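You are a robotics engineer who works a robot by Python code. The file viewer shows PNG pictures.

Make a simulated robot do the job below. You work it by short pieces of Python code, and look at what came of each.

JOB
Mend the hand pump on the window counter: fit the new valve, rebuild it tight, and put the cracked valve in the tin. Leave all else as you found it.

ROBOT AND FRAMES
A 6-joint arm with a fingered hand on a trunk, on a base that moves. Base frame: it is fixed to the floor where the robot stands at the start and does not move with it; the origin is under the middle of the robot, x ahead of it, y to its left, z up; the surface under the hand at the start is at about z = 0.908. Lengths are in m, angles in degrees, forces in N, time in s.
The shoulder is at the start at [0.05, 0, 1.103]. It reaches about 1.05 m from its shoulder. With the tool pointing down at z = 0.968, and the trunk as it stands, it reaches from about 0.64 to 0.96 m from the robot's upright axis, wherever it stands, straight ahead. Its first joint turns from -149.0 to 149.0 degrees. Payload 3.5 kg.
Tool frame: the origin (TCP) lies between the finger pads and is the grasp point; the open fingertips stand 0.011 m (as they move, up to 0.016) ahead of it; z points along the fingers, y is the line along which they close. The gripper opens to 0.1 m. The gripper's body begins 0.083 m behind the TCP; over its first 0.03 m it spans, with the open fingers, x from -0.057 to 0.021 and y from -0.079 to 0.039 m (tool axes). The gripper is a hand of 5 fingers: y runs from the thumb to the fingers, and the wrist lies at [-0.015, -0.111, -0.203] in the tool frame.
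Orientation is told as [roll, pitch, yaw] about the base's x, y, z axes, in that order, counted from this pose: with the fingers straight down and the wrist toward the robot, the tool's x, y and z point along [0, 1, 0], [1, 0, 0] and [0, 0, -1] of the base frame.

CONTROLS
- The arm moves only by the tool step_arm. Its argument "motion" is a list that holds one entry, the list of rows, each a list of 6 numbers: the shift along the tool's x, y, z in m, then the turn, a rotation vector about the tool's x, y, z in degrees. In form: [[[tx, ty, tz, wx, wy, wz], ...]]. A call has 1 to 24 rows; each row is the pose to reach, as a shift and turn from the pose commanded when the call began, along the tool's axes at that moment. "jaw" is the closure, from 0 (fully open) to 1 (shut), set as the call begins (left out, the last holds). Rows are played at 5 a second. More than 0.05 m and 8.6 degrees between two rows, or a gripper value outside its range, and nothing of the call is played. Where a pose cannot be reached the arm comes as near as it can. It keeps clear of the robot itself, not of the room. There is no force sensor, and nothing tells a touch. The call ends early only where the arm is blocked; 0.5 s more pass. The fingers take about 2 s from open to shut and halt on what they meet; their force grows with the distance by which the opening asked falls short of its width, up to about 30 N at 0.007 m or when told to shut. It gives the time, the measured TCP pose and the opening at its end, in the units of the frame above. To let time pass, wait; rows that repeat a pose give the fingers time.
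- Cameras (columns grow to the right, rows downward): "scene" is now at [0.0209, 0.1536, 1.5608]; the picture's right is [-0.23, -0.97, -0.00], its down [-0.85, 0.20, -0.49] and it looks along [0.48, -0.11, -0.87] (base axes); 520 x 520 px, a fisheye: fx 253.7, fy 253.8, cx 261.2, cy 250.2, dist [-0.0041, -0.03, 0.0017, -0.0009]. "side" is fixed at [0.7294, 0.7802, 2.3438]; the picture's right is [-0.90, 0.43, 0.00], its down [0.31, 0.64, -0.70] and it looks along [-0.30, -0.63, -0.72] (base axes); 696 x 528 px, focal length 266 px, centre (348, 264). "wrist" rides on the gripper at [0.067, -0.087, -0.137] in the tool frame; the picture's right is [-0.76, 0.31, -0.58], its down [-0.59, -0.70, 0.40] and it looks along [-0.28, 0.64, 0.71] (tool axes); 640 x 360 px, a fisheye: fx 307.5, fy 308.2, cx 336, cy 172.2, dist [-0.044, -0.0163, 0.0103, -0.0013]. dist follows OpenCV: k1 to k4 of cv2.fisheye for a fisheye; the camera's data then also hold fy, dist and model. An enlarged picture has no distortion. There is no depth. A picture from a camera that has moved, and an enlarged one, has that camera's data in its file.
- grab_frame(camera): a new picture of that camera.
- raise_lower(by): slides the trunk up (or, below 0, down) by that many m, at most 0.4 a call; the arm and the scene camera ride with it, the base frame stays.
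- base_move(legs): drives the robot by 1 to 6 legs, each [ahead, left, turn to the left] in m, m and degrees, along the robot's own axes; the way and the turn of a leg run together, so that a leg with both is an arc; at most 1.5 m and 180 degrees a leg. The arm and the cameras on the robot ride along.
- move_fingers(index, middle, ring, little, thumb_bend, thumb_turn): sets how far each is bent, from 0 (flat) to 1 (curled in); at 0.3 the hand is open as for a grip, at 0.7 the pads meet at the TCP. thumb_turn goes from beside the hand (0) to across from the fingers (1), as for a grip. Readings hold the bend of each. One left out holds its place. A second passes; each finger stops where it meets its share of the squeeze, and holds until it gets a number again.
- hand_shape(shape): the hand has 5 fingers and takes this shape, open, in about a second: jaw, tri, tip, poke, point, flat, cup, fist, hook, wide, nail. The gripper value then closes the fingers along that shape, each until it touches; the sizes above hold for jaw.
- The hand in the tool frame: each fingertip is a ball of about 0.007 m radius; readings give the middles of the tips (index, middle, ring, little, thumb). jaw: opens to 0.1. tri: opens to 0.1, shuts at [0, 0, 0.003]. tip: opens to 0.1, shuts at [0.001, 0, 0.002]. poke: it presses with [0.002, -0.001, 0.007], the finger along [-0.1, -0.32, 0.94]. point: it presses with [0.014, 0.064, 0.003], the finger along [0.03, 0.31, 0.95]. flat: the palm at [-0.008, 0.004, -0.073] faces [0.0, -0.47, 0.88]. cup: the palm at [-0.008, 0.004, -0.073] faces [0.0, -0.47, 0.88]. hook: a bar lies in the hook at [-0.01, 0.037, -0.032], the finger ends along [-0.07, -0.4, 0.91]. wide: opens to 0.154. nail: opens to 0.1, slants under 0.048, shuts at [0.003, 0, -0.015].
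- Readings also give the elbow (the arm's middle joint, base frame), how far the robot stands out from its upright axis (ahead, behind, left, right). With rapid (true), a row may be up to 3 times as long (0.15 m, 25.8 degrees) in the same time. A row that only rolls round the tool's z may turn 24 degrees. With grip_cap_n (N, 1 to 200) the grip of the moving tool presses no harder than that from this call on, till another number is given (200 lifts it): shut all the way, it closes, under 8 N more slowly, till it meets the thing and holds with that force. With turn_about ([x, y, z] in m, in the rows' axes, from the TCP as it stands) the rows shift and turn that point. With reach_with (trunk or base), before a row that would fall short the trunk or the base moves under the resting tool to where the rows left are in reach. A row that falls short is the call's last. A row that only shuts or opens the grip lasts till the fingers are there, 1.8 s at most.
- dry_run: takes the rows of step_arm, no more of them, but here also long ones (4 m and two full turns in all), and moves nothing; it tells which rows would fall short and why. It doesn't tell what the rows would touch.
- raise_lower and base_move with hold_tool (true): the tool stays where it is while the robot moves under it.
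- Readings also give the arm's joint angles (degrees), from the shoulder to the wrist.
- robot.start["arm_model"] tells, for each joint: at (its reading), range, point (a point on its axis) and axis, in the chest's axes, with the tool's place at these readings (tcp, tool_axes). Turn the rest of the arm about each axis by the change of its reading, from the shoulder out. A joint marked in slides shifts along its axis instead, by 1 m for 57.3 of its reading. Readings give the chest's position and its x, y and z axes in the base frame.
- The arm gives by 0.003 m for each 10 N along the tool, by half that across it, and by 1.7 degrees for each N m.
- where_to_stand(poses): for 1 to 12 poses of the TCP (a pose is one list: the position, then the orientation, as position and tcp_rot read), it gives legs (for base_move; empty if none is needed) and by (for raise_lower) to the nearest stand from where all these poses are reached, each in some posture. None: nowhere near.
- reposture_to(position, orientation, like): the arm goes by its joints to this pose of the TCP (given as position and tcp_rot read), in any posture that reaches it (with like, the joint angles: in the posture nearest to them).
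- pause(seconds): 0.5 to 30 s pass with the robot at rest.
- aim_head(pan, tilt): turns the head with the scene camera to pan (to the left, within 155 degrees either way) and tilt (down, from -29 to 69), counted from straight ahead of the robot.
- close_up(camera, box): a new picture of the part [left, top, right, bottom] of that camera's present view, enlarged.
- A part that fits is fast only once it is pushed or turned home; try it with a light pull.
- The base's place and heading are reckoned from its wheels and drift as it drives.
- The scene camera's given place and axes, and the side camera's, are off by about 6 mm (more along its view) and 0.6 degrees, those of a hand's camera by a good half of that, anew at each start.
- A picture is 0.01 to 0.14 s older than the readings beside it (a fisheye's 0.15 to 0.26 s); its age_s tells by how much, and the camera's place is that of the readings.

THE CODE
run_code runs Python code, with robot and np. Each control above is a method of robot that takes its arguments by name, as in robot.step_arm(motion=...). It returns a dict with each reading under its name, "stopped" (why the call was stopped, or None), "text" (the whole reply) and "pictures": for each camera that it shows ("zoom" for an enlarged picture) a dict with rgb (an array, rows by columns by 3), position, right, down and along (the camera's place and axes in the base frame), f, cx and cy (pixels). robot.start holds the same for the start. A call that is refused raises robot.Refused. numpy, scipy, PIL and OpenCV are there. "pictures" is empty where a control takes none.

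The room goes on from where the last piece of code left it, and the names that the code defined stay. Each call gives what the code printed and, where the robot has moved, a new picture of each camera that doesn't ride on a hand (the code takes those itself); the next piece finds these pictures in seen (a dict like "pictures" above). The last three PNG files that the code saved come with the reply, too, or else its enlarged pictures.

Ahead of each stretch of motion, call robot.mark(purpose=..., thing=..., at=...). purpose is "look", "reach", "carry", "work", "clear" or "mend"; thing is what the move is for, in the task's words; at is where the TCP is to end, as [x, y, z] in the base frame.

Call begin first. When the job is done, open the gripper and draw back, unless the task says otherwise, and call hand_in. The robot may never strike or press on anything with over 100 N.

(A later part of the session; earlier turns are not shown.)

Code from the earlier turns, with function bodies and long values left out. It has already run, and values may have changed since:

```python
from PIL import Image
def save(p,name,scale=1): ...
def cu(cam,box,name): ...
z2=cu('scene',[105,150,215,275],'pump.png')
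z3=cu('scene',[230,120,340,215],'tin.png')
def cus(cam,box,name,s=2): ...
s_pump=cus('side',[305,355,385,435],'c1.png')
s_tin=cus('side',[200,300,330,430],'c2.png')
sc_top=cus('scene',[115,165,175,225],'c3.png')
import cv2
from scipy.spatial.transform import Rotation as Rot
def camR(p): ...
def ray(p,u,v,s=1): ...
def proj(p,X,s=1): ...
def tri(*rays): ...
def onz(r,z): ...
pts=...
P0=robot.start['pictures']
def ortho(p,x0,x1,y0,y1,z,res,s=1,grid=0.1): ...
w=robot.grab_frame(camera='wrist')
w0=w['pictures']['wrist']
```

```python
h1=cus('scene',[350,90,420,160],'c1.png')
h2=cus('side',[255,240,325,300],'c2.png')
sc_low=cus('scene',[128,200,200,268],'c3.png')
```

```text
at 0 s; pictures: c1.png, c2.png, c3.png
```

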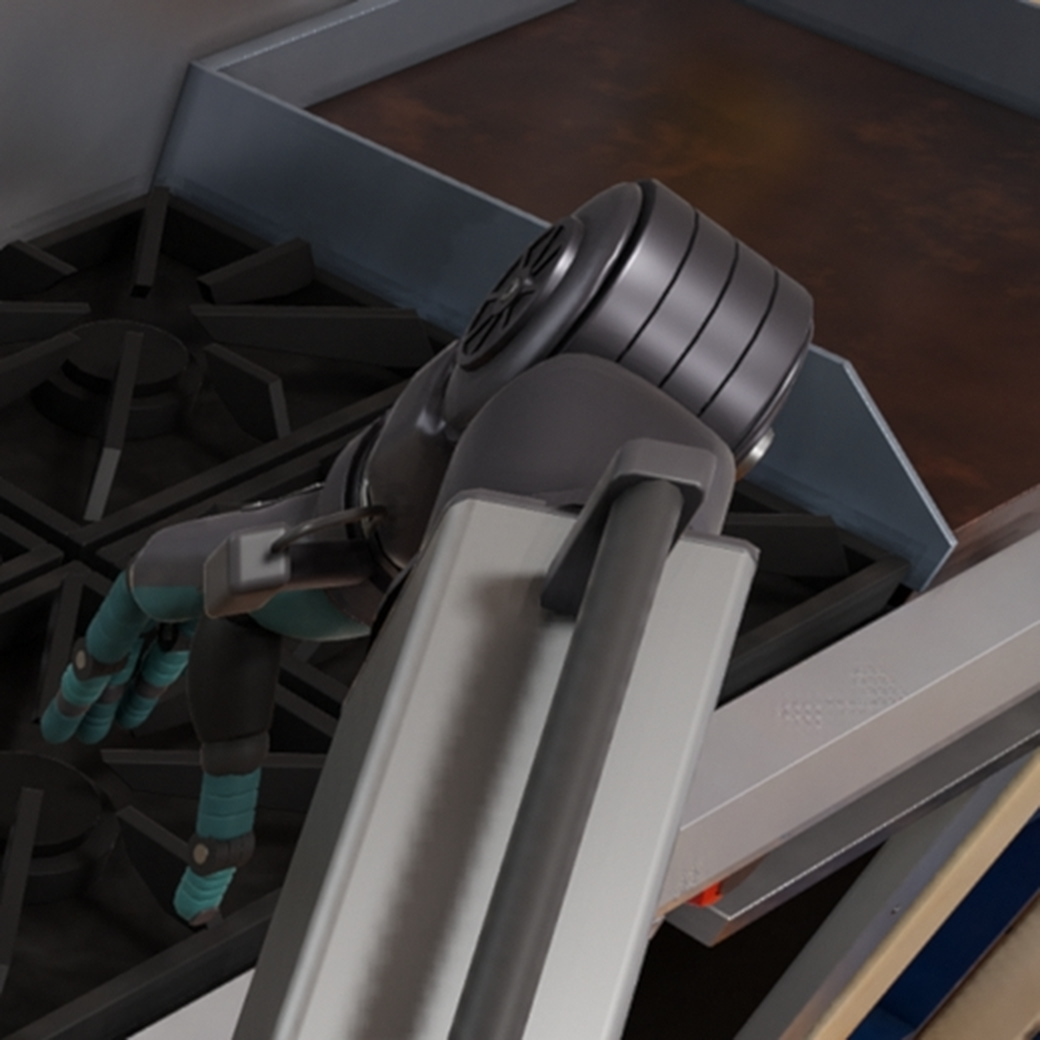

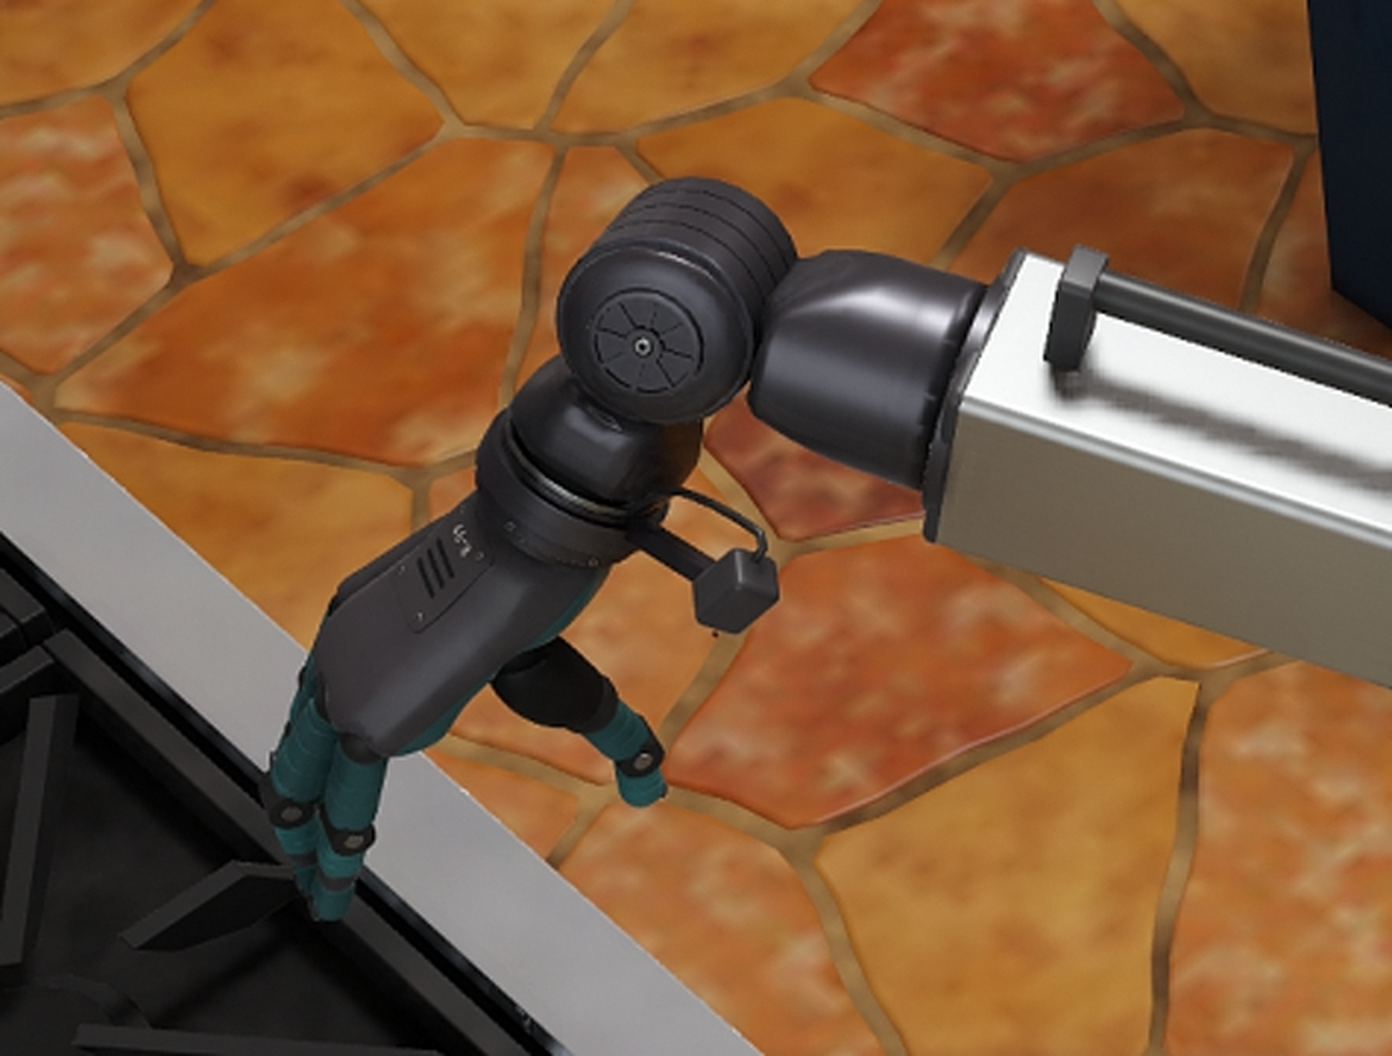

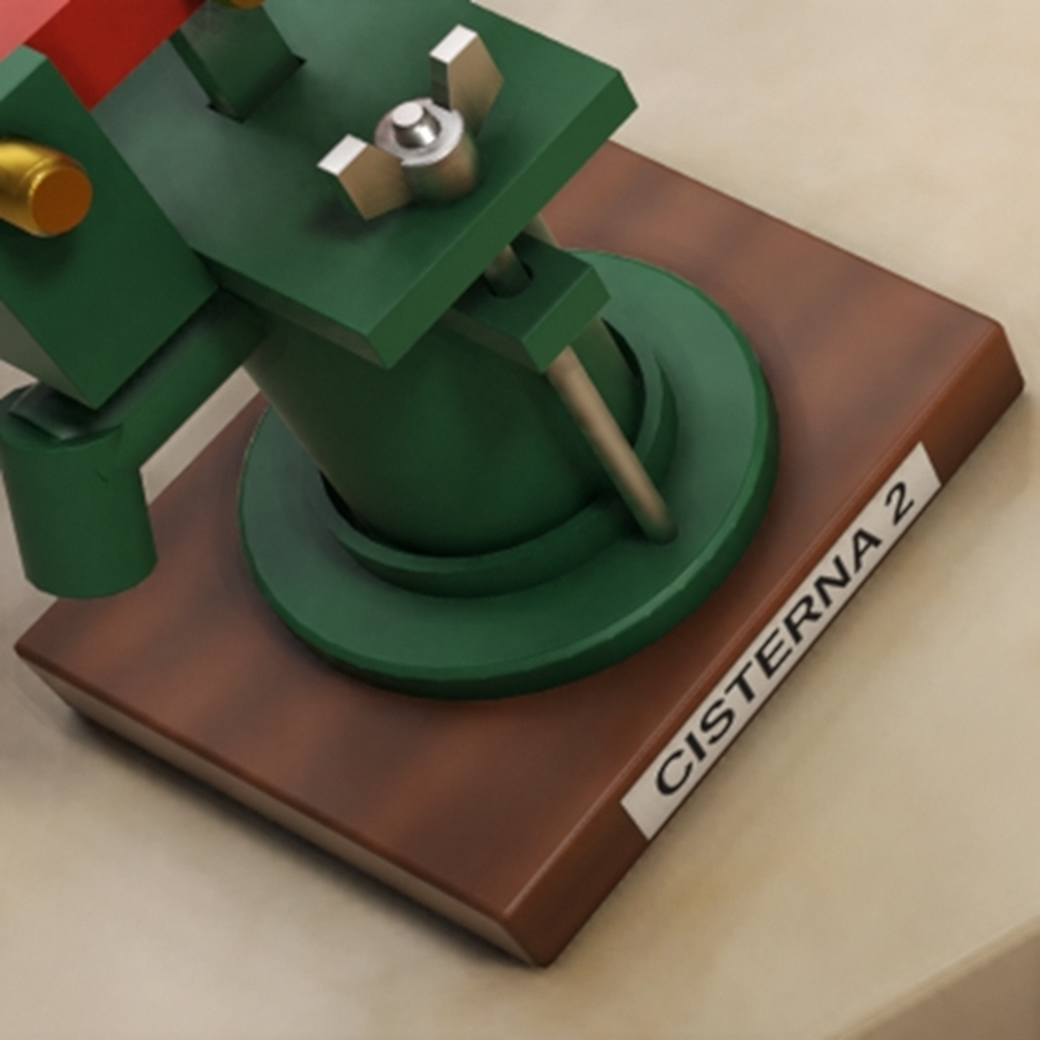

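```python
R0=np.array([[0,1,0],[1,0,0],[0,0,-1.]]).T
def Rrpy(r,p,y): return Rot.from_euler('xyz',[r,p,y],degrees=True).as_matrix()@R0
def rpyR(R): return Rot.from_matrix(R@R0.T).as_euler('xyz',degrees=True)
def rot(ax,deg): 
    ax=np.array(ax,float); return Rot.from_rotvec(ax/np.linalg.norm(ax)*np.radians(deg)).as_matrix()
AM=robot.start['arm_model']
def fk(q):
    R=np.eye(3);t=np.zeros(3)
    for i in range(7):
        a=np.array(AM['axis'][i]);p=np.array(AM['point'][i]);d=q[i]-AM['at'][i]
        if np.linalg.norm(a)<0.5: continue
        if AM['slides'][i]: t=t+R@(a*d/57.3)
        else:
            Ri=rot(a,d); t=t+R@(p-Ri@p); R=R@Ri
    return R@np.array(AM['tcp'])+t, R@np.array(AM['tool_axes']).T
WR=np.array([-0.015,-0.1111,-0.203])
def ik(P,R,chest,q0=None):
    Pc=np.array(P)-chest; W=Pc+R@WR-np.array([0.0508,0.0002,0.0003]); d=np.linalg.norm(W)
    q=np.array([-np.degrees(np.arctan2(W[1],W[0])),90+np.degrees(np.arcsin(W[2]/d)),0,10.22+(d-0.6583)*57.3,0,0,0.])
    _,Rz=fk(q)
    a=W/d; b=Rot.from_matrix(fk(q+np.array([0,0,0,0,0,1,0]))[1]@Rz.T).as_rotvec(); b/=np.linalg.norm(b)
    B=np.array([a,b,np.cross(a,b)]).T
    e=Rot.from_matrix(B.T@R@Rz.T@B).as_euler('XYX',degrees=True)
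    wrap=lambda x:(x+180)%360-180
    s1=np.r_[q[:4],e]; s2=np.r_[q[:4],wrap(e[0]+180),-e[1],wrap(e[2]+180)]
    if q0 is None: return s2
    return s1 if np.abs(s1-q0)[4:].sum()<np.abs(s2-q0)[4:].sum() else s2
print(ik(robot.start['position'],Rrpy(*robot.start['tcp_rot']),np.array(robot.start['chest position'])))
C=np.array([0.5235,0.3715,0]); psi=-42.3
U=np.array([np.cos(np.radians(psi)),np.sin(np.radians(psi)),0]); V=np.array([-U[1],U[0],0]); Z=np.array([0,0,1.])
def uvz(X): X=np.array(X)-C; return np.array([X@U,X@V,X[2]])
def Pw(u,v,z): return C+u*U+v*V+z*Z
def onplane(r,p0,n):
    o,d=r; return o+d*((p0-o)@n)/(d@n)
for k,(a,b) in {'pinhead1':((784,284),(560,514)),'pinhead2':((960,311),(364,750)),'pintip':((738,452),(335,411)),'hubtop':((806,257),(736,679))}.items():
    X,e=tri(ray(s_pump,*a,2),ray(sc_top,*b,2)); print(k,uvz(X),e)
for k,uv,v in [('wing_tip_top',(781,570),-0.052),('wing_out_top',(795,583),-0.0545),('wing_out_low',(822,627),-0.0545),('wing2_out_top',(646,724),-0.0545),('wing2_out_low',(683,770),-0.0545),('wing2_in_top',(680,692),-0.0545),('plate_low',(960,651),-0.066),('plate_top',(944,616),-0.066),('lever_low',(866,210),-0.011),('lever_top',(826,123),-0.011),('forkbot',(400,965),-0.019)]:
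    print(k,uvz(onplane(ray(sc_top,*uv,2),Pw(0,v,0),V)))
for k,uv,v in [('lug_top1',(520,339),-0.061),('lug_bot1',(537,375),-0.061),('lug_top2',(590,264),-0.061),('rodfoot',(658,530),-0.052),('nozzlebot',(92,568),0),('nozzletop',(60,418),0),('nozzle_l',(25,575),0),('nozzle_r',(157,550),0),('basetop',(506,917),-0.08),('basebot',(540,968),-0.08),('basetop2',(1000,322),-0.08)]:
    print(k,uvz(onplane(ray(sc_low,*uv,2),Pw(0,v,0),V)))
for k,uv,z in [('farrod',(721,547),1.0858),('pintip',(738,455),1.113),('handle_end',(270,210),1.113),('plate_f1',(598,570),1.0667),('plate_f2',(828,633),1.0667),('nearrod',(806,249),1.0858)]:
    print(k,uvz(onz(ray(s_pump,*uv,2),z)))
Pt=np.array(robot.start['position']);Rt=Rrpy(*robot.start['tcp_rot'])
for k,(a,b,c) in {'idx_pip':((82,660),(353,843),(732,287)),'idx_tip':((55,727),(333,905),(692,325)),'th_dip':((201,853),(643,761),(590,641)),'th_tip':((195,905),(640,790),(570,650))}.items():
    X,e=tri(ray(h1,*a,2),ray(h2,*b,2),ray(w0,*c,2)); print(k,Rt.T@(X-Pt),e)
```

```text
[ 37.1533 104.1783   0.      10.1643  22.2736 -74.2723 -37.4591]
pinhead1 [ 0.0005 -0.0267  1.1144] [0.0011, 0.0011]
pinhead2 [-0.0601 -0.0353  1.1139] [0.0011, 0.0011]
pintip [-0.0001  0.0313  1.1141] [0.0011, 0.0011]
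hubtop [ 0.0003 -0.0517  1.0798] [0.0024, 0.0024]
wing_tip_top [ 0.023 -0.052  1.092]
wing_out_top [ 0.0229 -0.0545  1.0896]
wing_out_low [ 0.0235 -0.0545  1.0762]
wing2_out_top [-0.0194 -0.0545  1.0908]
wing2_out_low [-0.0181 -0.0545  1.0756]
wing2_in_top [-0.01   -0.0545  1.0905]
plate_low [ 0.0427 -0.066   1.0562]
plate_top [ 0.0429 -0.066   1.0667]
lever_low [ 0.1031 -0.011   1.103 ]
lever_top [ 0.1029 -0.011   1.1254]
forkbot [-0.0736 -0.019   1.0538]
lug_top1 [-0.0064 -0.061   1.0256]
lug_bot1 [-0.0074 -0.061   1.0135]
lug_top2 [ 0.0172 -0.061   1.0257]
rodfoot [ 0.0034 -0.052   0.9298]
nozzlebot [-0.0905  0.      1.0013]
nozzletop [-0.0747 -0.      1.0385]
nozzle_l [-0.1018 -0.      1.014 ]
nozzle_r [-0.0773 -0.      0.9908]
basetop [-0.0952 -0.08    0.9141]
basebot [-0.0968 -0.08    0.8886]
basetop2 [ 0.1039 -0.08    0.9169]
farrod [-0.0017  0.0532  1.0858]
pintip [-0.0014  0.0322  1.113 ]
handle_end [0.18   0.0002 1.113 ]
plate_f1 [0.0382 0.0664 1.0667]
plate_f2 [-0.0422  0.0631  1.0667]
nearrod [-0.0018 -0.0513  1.0858]
idx_pip [ 0.0183  0.0403 -0.0319] [0.0052, 0.0078, 0.0031]
idx_tip [0.0101 0.0533 0.0042] [0.0049, 0.0081, 0.0034]
th_dip [ 0.0112 -0.0608 -0.0159] [0.0051, 0.008, 0.0033]
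th_tip [ 0.0019 -0.0592  0.0095] [0.0057, 0.0074, 0.002]
at 0 s; pictures: none, as the robot has not moved
```

```python
def Rside(az,tilt=0):
    # fingers horizontal toward azimuth az, tool x up, tilted down by tilt
    z=np.array([np.cos(np.radians(az)),np.sin(np.radians(az)),0]); x=Z.copy(); y=np.cross(z,x)
    R=np.array([x,y,z]).T
    return R@rot([0,1,0],-tilt)
print(Rside(47.7,7))
poses={}
for y in (-52,-42,-12): poses['N%d'%y]=(Pw(0,-0.052,1.085),Rrpy(0,0,y))
poses['Nspin']=(Pw(-0.056-0.025,-0.06,1.085),Rrpy(0,0,-42))
for y in (128,138,160): poses['F%d'%y]=(Pw(0,0.052,1.085),Rrpy(0,0,y))
poses['Fspin']=(Pw(0.056+0.025,0.07,1.085),Rrpy(0,0,138))
poses['Fup']=(Pw(0,0.052,1.14),Rrpy(0,0,138))
poses['Bpre']=(Pw(0,-0.085,1.0),Rside(47.7,7))
poses['B']=(Pw(0,0,0.997),Rside(47.7,7)); poses['Bup']=(Pw(0,0,1.17),Rside(47.7,7))
poses['Bset']=(np.array([0.15,0.62,0.97]),Rside(85,7))
poses['Bsetpre']=(np.array([0.143,0.54,0.98]),Rside(85,7))
poses['BsetR']=(np.array([0.62,0.13,0.97]),Rside(40,7))
poses['BsetRpre']=(np.array([0.56,0.08,0.98]),Rside(40,7))
poses['val']=(Pw(0,0,0.945),Rrpy(0,0,-42)); poses['valup']=(Pw(0,0,1.12),Rrpy(0,0,-42))
poses['new']=(np.array([0.84,0,0.925]),Rrpy(0,0,-10))
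poses['tin']=(np.array([0.72,-0.1,0.94]),Rrpy(0,0,-10))
def check(base,hd,zc=1.21):
    Rh=rot([0,0,1],hd)
    for k,(P,R) in poses.items():
        q=ik(Rh.T@(P-np.array([base[0],base[1],0])),Rh.T@R,np.array([0,0,zc]))
        bad=[i for i in range(7) if i!=2 and not AM['range'][i][0]<=q[i]<=AM['range'][i][1]]
        print('%9s'%k,q.round(1),bad)
check((-0.02,-0.16),30)
def rows_to(Pc,Rc,P,R):
    return list(map(float,np.r_[Rc.T@(np.array(P)-Pc),np.degrees(Rot.from_matrix(Rc.T@R).as_rotvec())]))
print(robot.dry_run(motion=[[rows_to(Pt,Rt,[0.15,0.75,1.1],Rrpy(0,0,60))]])['text'])
```

```text
[[ 0.082   0.7396  0.668 ]
 [ 0.0901 -0.673   0.7341]
 [ 0.9925  0.     -0.1219]]
     N-52 [ -24.8   96.6    0.    11.   -36.7 -105.4   99.6] []
     N-42 [-25.   96.8   0.    9.9 -37.3 -99.6  91.4] []
     N-12 [-23.4  97.5   0.    6.7 -33.6 -81.7  65.7] []
    Nspin [ -32.1   96.8    0.    10.3  -37.  -103.9   97.2] []
     F128 [ -7.2  95.8   0.   16.9  37.2 -95.1 -87.2] []
     F138 [  -7.5   95.6    0.    18.    37.1 -100.8  -95. ] []
     F160 [  -8.9   95.4    0.    20.2   34.  -112.6 -112.5] [3]
    Fspin [  -2.2   95.4    0.    20.    36.6 -103.8  -99.5] [3]
      Fup [  -7.5   99.5    0.    18.4   37.6 -103.9  -92.6] []
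     Bpre [ -28.7   65.     0.    -0.3 -104.5  -50.1 -156.1] [3]
        B [ -26.9   68.4    0.     4.2 -102.7  -47.7 -159.9] []
      Bup [-26.9  86.6   0.    2.  -85.5 -46.3 175.1] [6]
     Bset [ -60.2   67.7    0.     7.3 -105.7  -44.3 -157.7] []
  Bsetpre [ -61.1   65.4    0.     2.9 -107.3  -45.7 -155. ] []
    BsetR [  -0.7   61.8    0.     0.4 -125.3  -34.8 -140.4] []
 BsetRpre [   1.3   57.9    0.    -3.7 -132.1  -35.9 -133.4] [3]
      val [-24.4  84.9   0.   12.7 -36.8 -89.8  98.2] []
    valup [ -24.4   99.2    0.    13.1  -37.6 -101.2   89.6] []
      new [ 18.8  83.5   0.   13.9 -16.6 -49.5  28.1] []
      tin [ 26.2  83.4   0.    6.3 -11.2 -47.8  18.7] []
would fall short: row 1 (row 1: joint 3 at its end (1 is at the shoulder); short by 0.996 m and 48.0 degrees; another posture of the arm reaches the last pose; with reach_with the robot looks for a place from which the rows are in reach)
fingertips at the last pose, as now bent (base frame): [[0.173, 0.801, 1.101], [0.189, 0.794, 1.097], [0.203, 0.785, 1.101], [0.214, 0.774, 1.122], [0.122, 0.7, 1.098]]
at 0 s; pictures: scene, side
```

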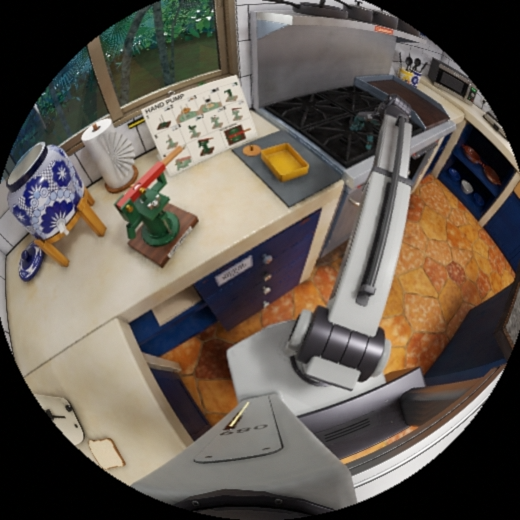

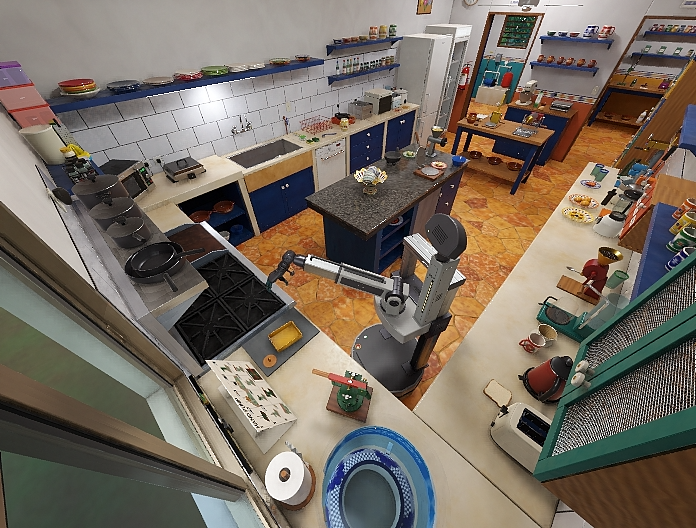

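```python
for k in ('BsetR','BsetRpre'): poses.pop(k,None)
poses['Bpre']=(Pw(0,-0.075,1.0),Rside(47.7,7))
poses['Bpre2']=(Pw(-0.02,-0.085,1.08),Rside(47.7,25))
poses['Bset']=(np.array([0.15,0.62,0.97]),Rside(80,7))
poses['Bsetpre']=(np.array([0.137,0.545,0.98]),Rside(80,7))
res=[]
for sx in np.arange(-0.05,0.25,0.01):
    for sy in np.arange(-0.36,-0.05,0.01):
        m=9;worst=''
        for k,(P,R) in poses.items():
            W=P+R@WR-np.array([sx,sy,1.21]); d=np.linalg.norm(W)
            j6=np.degrees(np.arccos((W/d)@(R@np.array([0,0.6013,0.799]))))
            for mm,nm in (((d-0.48)/0.02,'near'),((0.8116-d)/0.02,'far'),((115-j6)/3,'j6')):
                if mm<m: m=mm;worst=k+nm
        res.append((round(m,2),round(sx,2),round(sy,2),worst))
res.sort(reverse=True); print(res[:12])
```

```text
[(np.float64(0.2), np.float64(0.14), np.float64(-0.22), 'F160far'), (np.float64(0.13), np.float64(0.13), np.float64(-0.21), 'Bpre2near'), (np.float64(0.1), np.float64(0.15), np.float64(-0.23), 'tinnear'), (np.float64(0.02), np.float64(0.14), np.float64(-0.21), 'Bpre2near'), (np.float64(-0.03), np.float64(0.15), np.float64(-0.22), 'tinnear'), (np.float64(-0.09), np.float64(0.12), np.float64(-0.21), 'F160far'), (np.float64(-0.09), np.float64(0.11), np.float64(-0.2), 'Bpre2near'), (np.float64(-0.13), np.float64(0.13), np.float64(-0.22), 'F160far'), (np.float64(-0.16), np.float64(0.15), np.float64(-0.21), 'tinnear'), (np.float64(-0.18), np.float64(0.14), np.float64(-0.23), 'F160far'), (np.float64(-0.23), np.float64(0.16), np.float64(-0.24), 'tinnear'), (np.float64(-0.23), np.float64(0.12), np.float64(-0.2), 'Bpre2near')]
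at 0 s; pictures: none, as the robot has not moved
```

```python
from scipy.spatial.transform import Slerp
ST={}
def upd(r,sync=False,quiet=False):
    ST['r']=r; ST['Pm']=np.array(r['position']); ST['Rm']=Rrpy(*r['tcp_rot']); ST['q']=np.array(r['joint angles'])
    if sync or 'P' not in ST: ST['P']=ST['Pm'].copy(); ST['R']=ST['Rm'].copy()
    if not quiet:
        print('t',r['clock'],'stop',r['stopped'],'pos',ST['Pm'],'rpy',r['tcp_rot'],'gap',r['finger_gap'],'err mm',((ST['Pm']-ST['P'])*1000).round(1),'deg',np.degrees(Rot.from_matrix(ST['Rm']@ST['R'].T).as_rotvec()).round(2),'q',ST['q'],'chest z',r['chest position'][2])
    return r
robot.mark(purpose='reach',thing='hand pump',at=[0.855,-0.164,1.167])
r=upd(robot.raise_lower(by=0.105),True)
r=upd(robot.base_move(legs=[[0.02,-0.265,35]]),True)
print(r['text'])
```

```text
t 1.8 stop None pos [ 0.6681 -0.3718  1.1658] rpy [0.1, -0.2, 0.0] gap 0.1 err mm [0. 0. 0.] deg [0. 0. 0.] q [ 37.2 103.9   0.   10.2  22.3 -74.1 -37.6] chest z 1.2087
t 3.9 stop None pos [ 0.8578 -0.1712  1.1666] rpy [0.0, -0.1, 34.8] gap 0.1 err mm [0. 0. 0.] deg [0. 0. 0.] q [ 37.2 104.    0.   10.2  22.2 -74.2 -37.6] chest z 1.2097
clock: 3.9
position: [0.8578, -0.1712, 1.1666]
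tcp_rot: [0.0, -0.1, 34.8]
finger_gap: 0.1
shape: jaw
bend: [0.3, 0.3, 0.3, 0.3, 0.3, 0.98]
fingertips: [[0.0057, 0.0556, 0.0002], [-0.0112, 0.0576, 0.0035], [-0.028, 0.0579, 0.0002], [-0.0423, 0.0531, -0.0214], [0.0002, -0.0584, 0.003]]
joint angles: [37.2, 104.0, 0.0, 10.2, 22.2, -74.2, -37.6]
elbow: [0.6783, -0.2405, 1.3464]
trunk travel left (down, up): [-0.705, 0.005]
robot x, y, heading: [0.0984, -0.2484, 34.8]
stands out: [0.74, 0.31, 0.319, 0.437]
chest position: [0.0959, -0.2491, 1.2097]
chest axes: [[0.8212, 0.5706, 0.0007], [-0.5706, 0.8212, -0.0005], [-0.0009, 0.0, 1.0]]
head pan, tilt: [-13.4, 60.6]
at 4 s; pictures: scene, side
```

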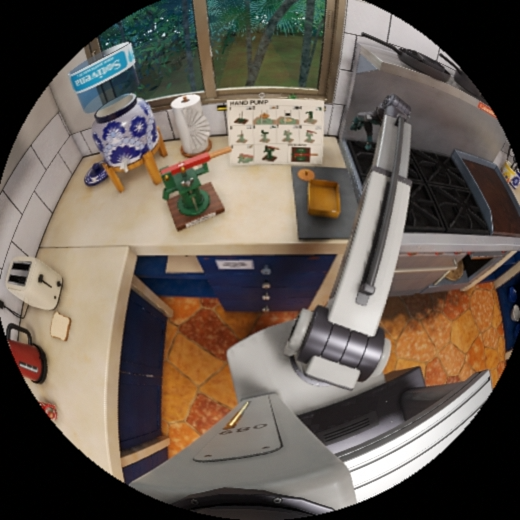

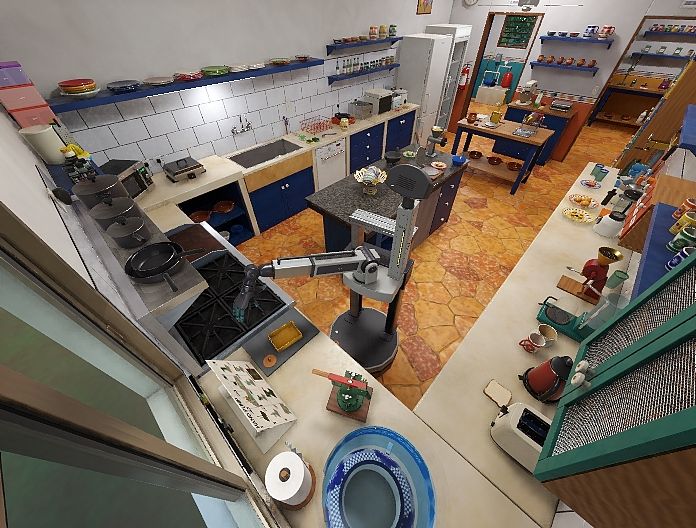

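```python
sc1=seen['scene']
B1=cus('scene',[160,143,236,233],'c1.png')
B2=cus('scene',[163,150,213,200],'c2.png')
w1=robot.grab_frame(camera='wrist')['pictures']['wrist']; save(w1,'c3.png',2)
for p in (B1,B2,w1): print({k:v for k,v in p.items() if k!='rgb'})
```

```text
{'position': array([ 0.0258, -0.1094,  1.667 ]), 'right': array([ 0.364 , -0.9314,  0.0003]), 'down': array([-0.811 , -0.3171, -0.4916]), 'along': array([ 0.458 ,  0.1787, -0.8708]), 'f': 1261.3, 'cx': 608.7, 'cy': 605.7, 'age_s': 0.244}
{'position': array([ 0.0258, -0.1094,  1.667 ]), 'right': array([ 0.364 , -0.9314,  0.0003]), 'down': array([-0.811 , -0.3171, -0.4916]), 'along': array([ 0.458 ,  0.1787, -0.8708]), 'f': 1939.9, 'cx': 870.3, 'cy': 886.4, 'age_s': 0.244}
{'position': array([ 0.7496, -0.1657,  1.3041]), 'right': array([ 0.6832, -0.4465,  0.5778]), 'down': array([-0.2409, -0.8848, -0.3989]), 'along': array([ 0.6893,  0.1333, -0.7121]), 'f': 307.5, 'cx': 336.0, 'cy': 172.2, 'fy': 308.2, 'dist': array([-0.044 , -0.0163,  0.0103, -0.0013]), 'model': 'fisheye', 'age_s': 0.194}
at 4 s; pictures: c1.png, c2.png, c3.png
```

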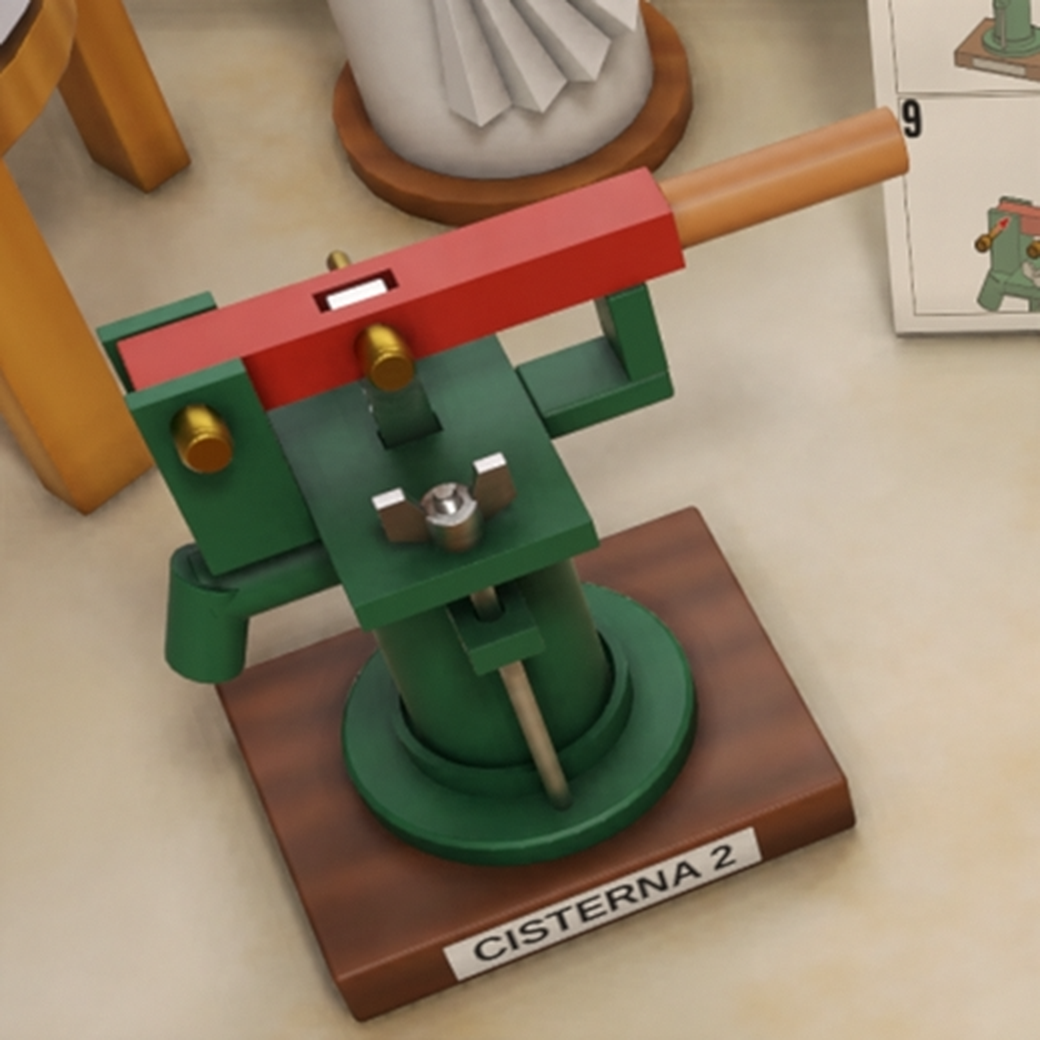

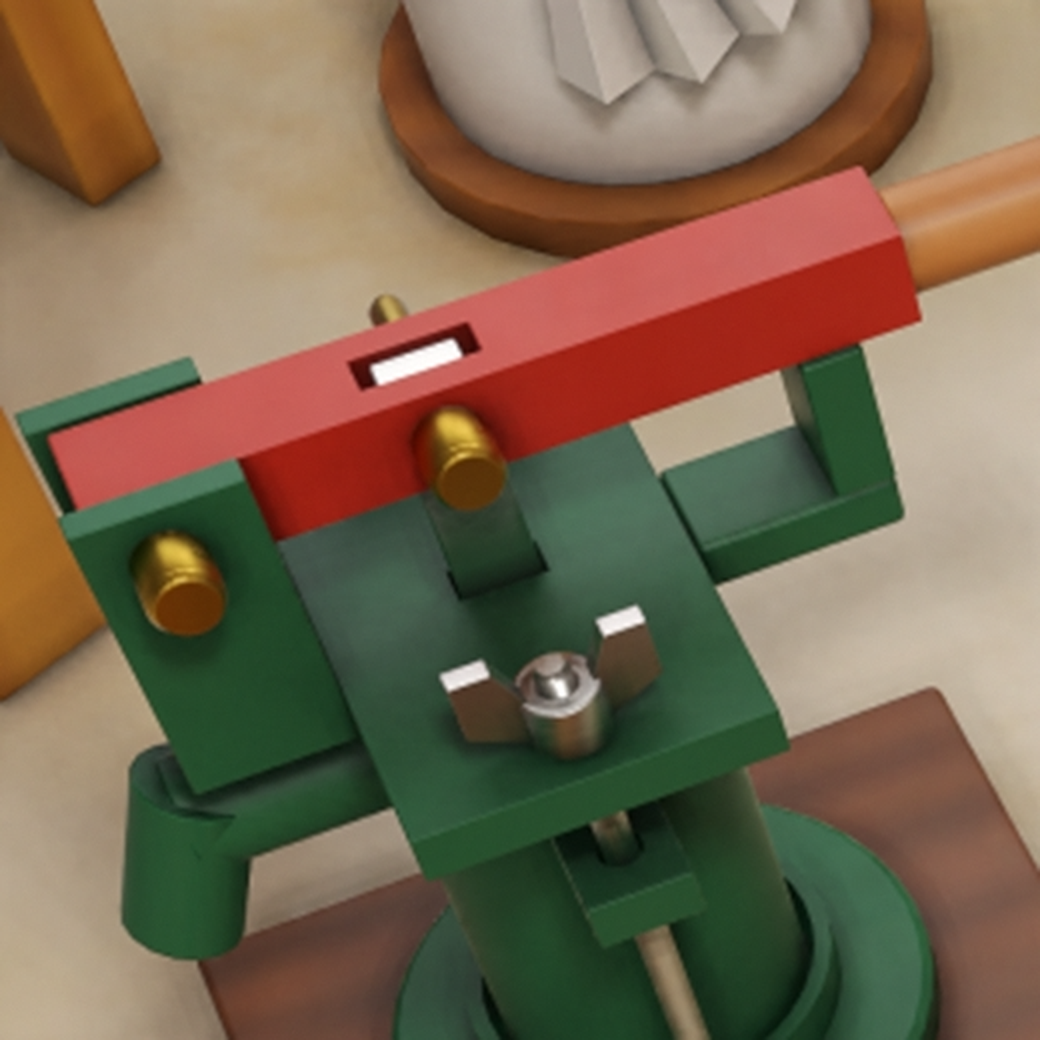

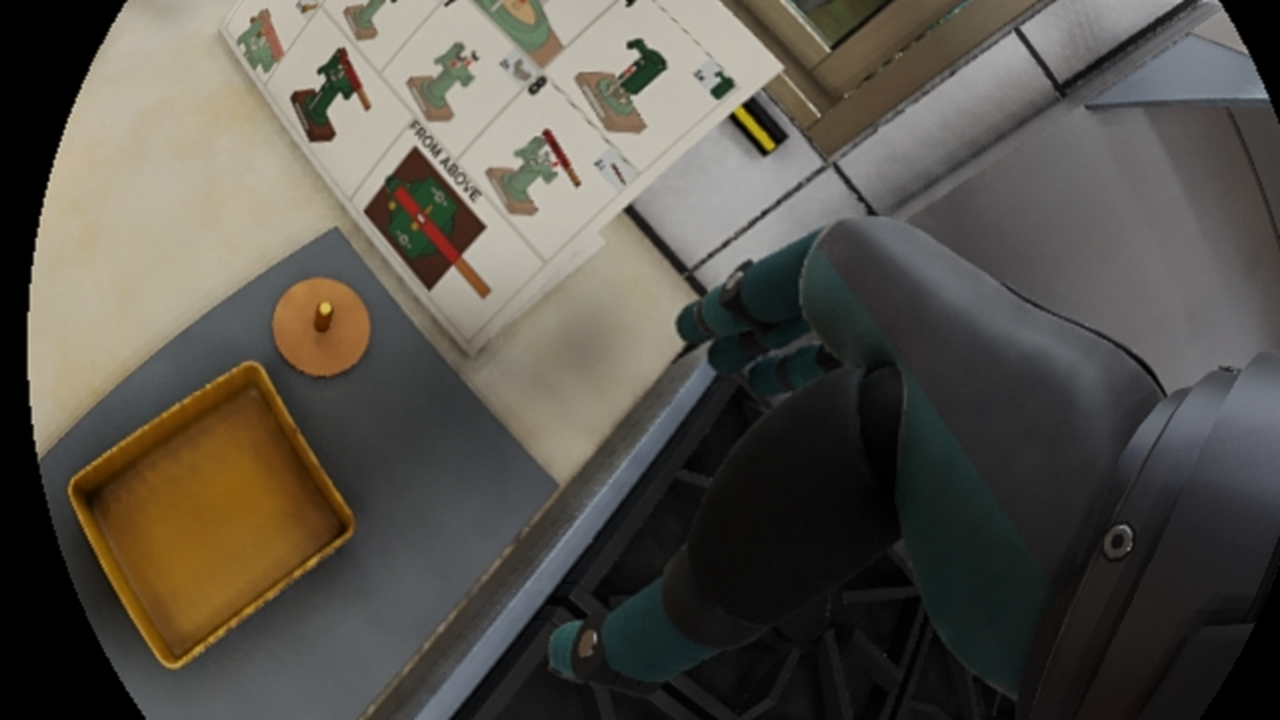

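```python
def chestT():
    r=ST['r']; return np.array(r['chest position']),np.array(r['chest axes']).T
def ikw(P,R,q0=None):
    c,A=chestT(); return ik(A.T@(np.array(P)-c),A.T@R,np.zeros(3),ST['q'] if q0 is None else q0)
def lim(poses_):
    q=ST['q']; lo=np.full(7,1e9); hi=-lo
    for P,R in poses_:
        q=ikw(P,R,q); lo=np.minimum(lo,q); hi=np.maximum(hi,q)
    bad=[i for i in range(7) if i!=2 and (lo[i]<AM['range'][i][0] or hi[i]>AM['range'][i][1])]
    return bad,lo.round(1),hi.round(1)
def slerp(Ra,Rb,t): return Rot.from_rotvec(Rot.from_matrix(Rb@Ra.T).as_rotvec()*t).as_matrix()@Ra
def ang(Ra,Rb): return np.degrees(Rot.from_matrix(Rb@Ra.T).magnitude())
def line(P1,R1=None,step=0.01,astep=5,start=None):
    P0_,R0_=start if start is not None else (ST['P'],ST['R'])
    if R1 is None: R1=R0_
    P1=np.array(P1,float); n=max(1,int(np.ceil(max(np.linalg.norm(P1-P0_)/step,ang(R0_,R1)/astep)-1e-6)))
    return [(P0_+(P1-P0_)*i/n,slerp(R0_,R1,i/n)) for i in range(1,n+1)]
def curve(P1,R1=None,ctrl=(),step=0.04,astep=7.5,start=None,Rf=None,ease=0.6):
    P0_,R0_=start if start is not None else (ST['P'],ST['R'])
    if R1 is None: R1=R0_
    cp=np.array([P0_,*ctrl,P1],float)
    def bez(t):
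        c=cp.copy()
        while len(c)>1: c=c[:-1]*(1-t)+c[1:]*t
        return c[0]
    for n in range(2,200):
        s=np.arange(n+1)/n; s=(1-ease)*s+ease*(1-np.cos(np.pi*s))/2
        ps=[(bez(t),Rf(t) if Rf else slerp(R0_,R1,t)) for t in s]
        if all(np.linalg.norm(a[0]-b[0])<=step and ang(a[1],b[1])<=astep for a,b in zip(ps,ps[1:])): return ps[1:]
def play(ps,jaw=None,cap=None,quiet=False):
    bad,lo,hi=lim(ps)
    if bad: raise Exception('limits %s %s %s'%(bad,lo,hi))
    nch=int(np.ceil(len(ps)/24)); sz=int(np.ceil(len(ps)/nch))
    for i in range(0,len(ps),sz):
        ch=ps[i:i+sz]; kw={}
        if jaw is not None and i==0: kw['jaw']=float(jaw)
        if cap is not None and i==0: kw['grip_cap_n']=cap
        r=robot.step_arm(motion=[[rows_to(ST['P'],ST['R'],P,R) for P,R in ch]],**kw)
        ST['P'],ST['R']=ch[-1][0].copy(),ch[-1][1].copy()
        upd(r,quiet=quiet and not r['stopped'])
        if r['stopped']: print(r['text']); raise Exception('stopped')
    return r
def hold(): return [(ST['P'].copy(),ST['R'].copy())]
def fing(r=None):
    r=r or ST['r']; print('gap',r['finger_gap'],'bend',r['bend'],'tips',(np.array(r['fingertips'])*1000).round(1).tolist())
def wr(name=None,s=2):
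    p=robot.grab_frame(camera='wrist')['pictures']['wrist']; p['tool']=(ST['Pm'].copy(),ST['Rm'].copy()); p['tips']=np.array(ST['r']['fingertips'])
    if name: save(p,name,s)
    return p
def wz(box,name=None,s=2):
    p=robot.close_up(camera='wrist',box=[int(b) for b in box])['pictures']['zoom']; p['tool']=(ST['Pm'].copy(),ST['Rm'].copy()); p['tips']=np.array(ST['r']['fingertips'])
    if name: save(p,name,s)
    return p
for k,(a,b) in {'lev_hn':((498,233),(902,236)),'lev_hf':((476,293),(862,167)),'lev_pf':((968,447),(49,436)),'pl_hn':((711,203),(778,709)),'pl_pn':((923,265),(415,841)),'rodn':((806,249),(549,665))}.items():
    X,e=tri(ray(s_pump,*a,2),ray(B2,*b,2)); print(k,uvz(X),e)
Pn=Pw(0,-0.085,1.18); Rn=Rrpy(0,0,psi)
ps=curve(Pn,Rn,ctrl=[np.array([0.62,0.05,1.21])],step=0.045)
print(len(ps),lim(ps))
robot.mark(purpose='reach',thing='near wing nut',at=Pw(0,-0.052,1.085).tolist())
upd(robot.hand_shape(shape='tip')); fing()
play(ps,jaw=0.38); fing()
w2=wr('c1.png')
H1=cus('scene',[135,105,235,205],'c2.png')
H2=cus('side',[310,330,410,410],'c3.png')
```

```text
lev_hn [ 0.0985 -0.0111  1.1237] [0.0001, 0.0001]
lev_hf [0.0983 0.011  1.1252] [0.0003, 0.0003]
lev_pf [-0.0749  0.0108  1.1221] [0.0001, 0.0001]
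pl_hn [ 0.0385 -0.0655  1.0652] [0.0005, 0.0005]
pl_pn [-0.0411 -0.0663  1.0641] [0.0007, 0.0007]
rodn [-0.0017 -0.0521  1.0837] [0.0, 0.0]
19 ([], array([ -33.4,  104.5,    0. ,    1.8,  -38.9, -114.4,  -34.4]), array([ 36. , 111.1,   0. ,  10.4,  20.7, -71.4,  97.1]))
t 4.8 stop None pos [ 0.8574 -0.1715  1.1659] rpy [0.0, -0.1, 34.7] gap 0.0997 err mm [-0.4 -0.3 -0.7] deg [ 0.   0.  -0.1] q [ 37.2 104.    0.   10.2  22.2 -74.2 -37.5] chest z 1.2097
gap 0.0997 bend [0.3, 0.89, 0.91, 0.91, 0.29, 0.98] tips [[0.2, 55.4, -1.0], [-8.8, -10.0, -30.0], [-23.9, -15.2, -36.2], [-35.3, -14.2, -40.2], [0.2, -58.4, 3.0]]
t 9.6 stop None pos [0.4677 0.309  1.1791] rpy [0.0, -0.2, -42.2] gap 0.0615 err mm [ 1.4  0.4 -0.9] deg [-0.13 -0.15  0.1 ] q [ -33.3  105.2    0.    10.4  -38.4 -114.3   96.8] chest z 1.2098
gap 0.0615 bend [0.45, 0.91, 0.93, 0.96, 0.45, 1.0] tips [[-0.1, 38.1, 3.8], [-8.7, -10.7, -33.0], [-23.5, -17.6, -41.2], [-32.8, -16.5, -48.2], [0.4, -40.1, 3.5]]
at 10 s; pictures: scene, side, c1.png, c2.png, c3.png
```

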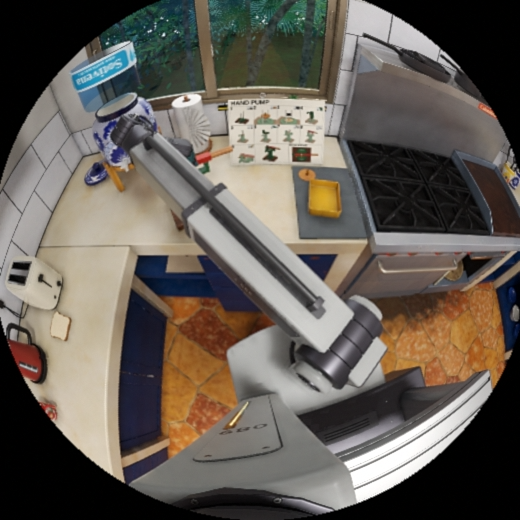

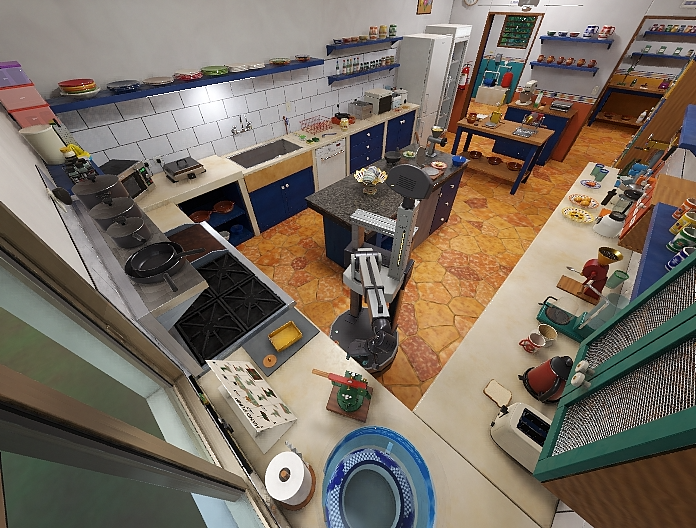

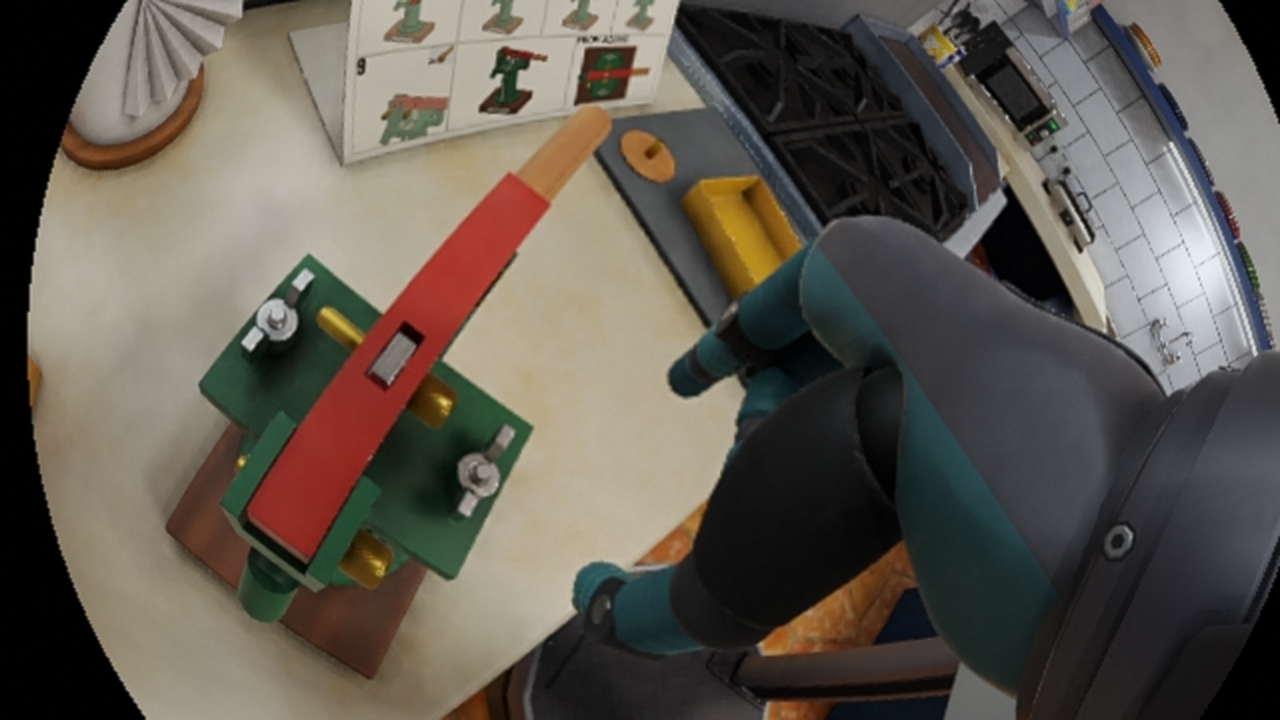

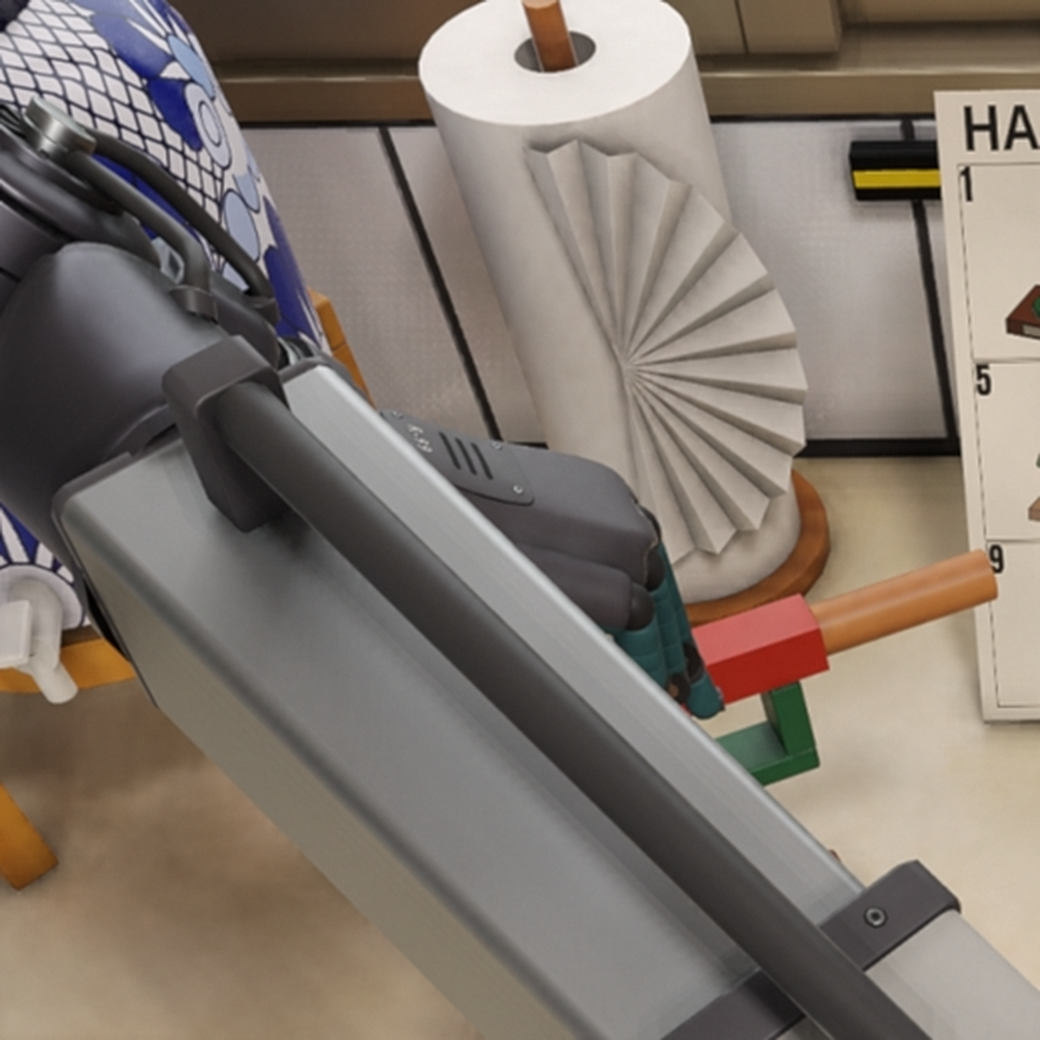

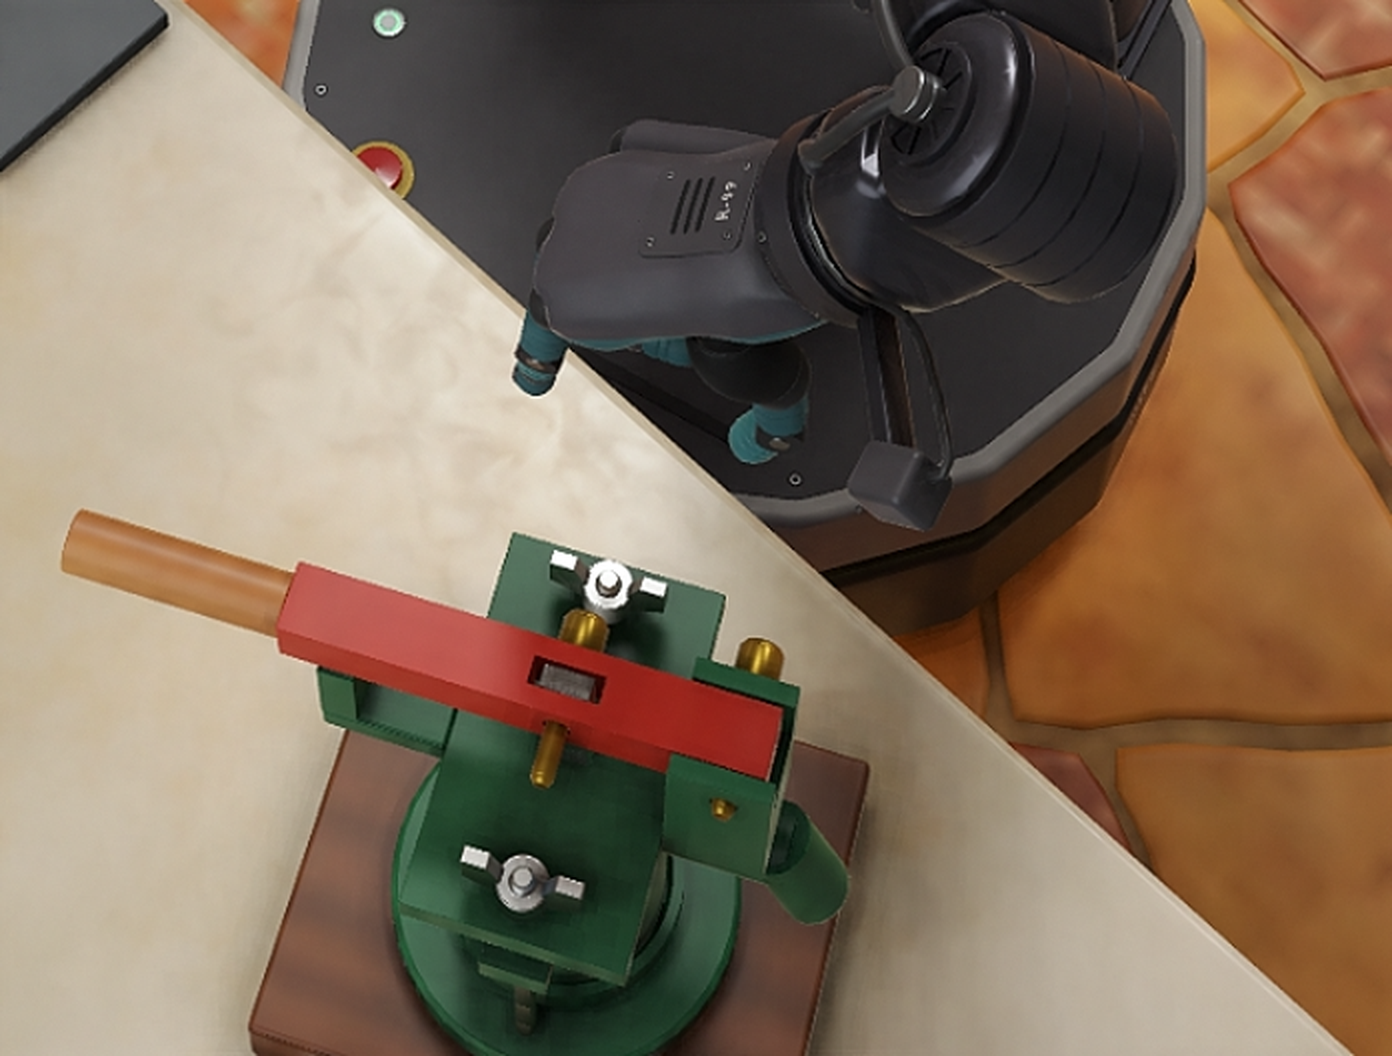

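```python
W2a=wz([90,115,290,305],'c1.png')
W2b=wz([215,160,395,330],'c2.png')
for p in (W2a,W2b): print({k:v for k,v in p.items() if k not in('rgb','tips','tool')},p['rgb'].shape)
```

```text
{'position': array([0.449 , 0.4184, 1.3179]), 'right': array([-0.2827, -0.7662,  0.5771]), 'down': array([-0.9149,  0.0348, -0.402 ]), 'along': array([ 0.2879, -0.6417, -0.7109]), 'f': 588.4, 'cx': 729.2, 'cy': 199.5, 'age_s': 0.187} (640, 640, 3)
{'position': array([0.449 , 0.4184, 1.3179]), 'right': array([-0.2827, -0.7662,  0.5771]), 'down': array([-0.9149,  0.0348, -0.402 ]), 'along': array([ 0.2879, -0.6417, -0.7109]), 'f': 926.7, 'cx': 438.2, 'cy': 54.3, 'age_s': 0.187} (640, 640, 3)
at 10 s; pictures: c1.png, c2.png
```

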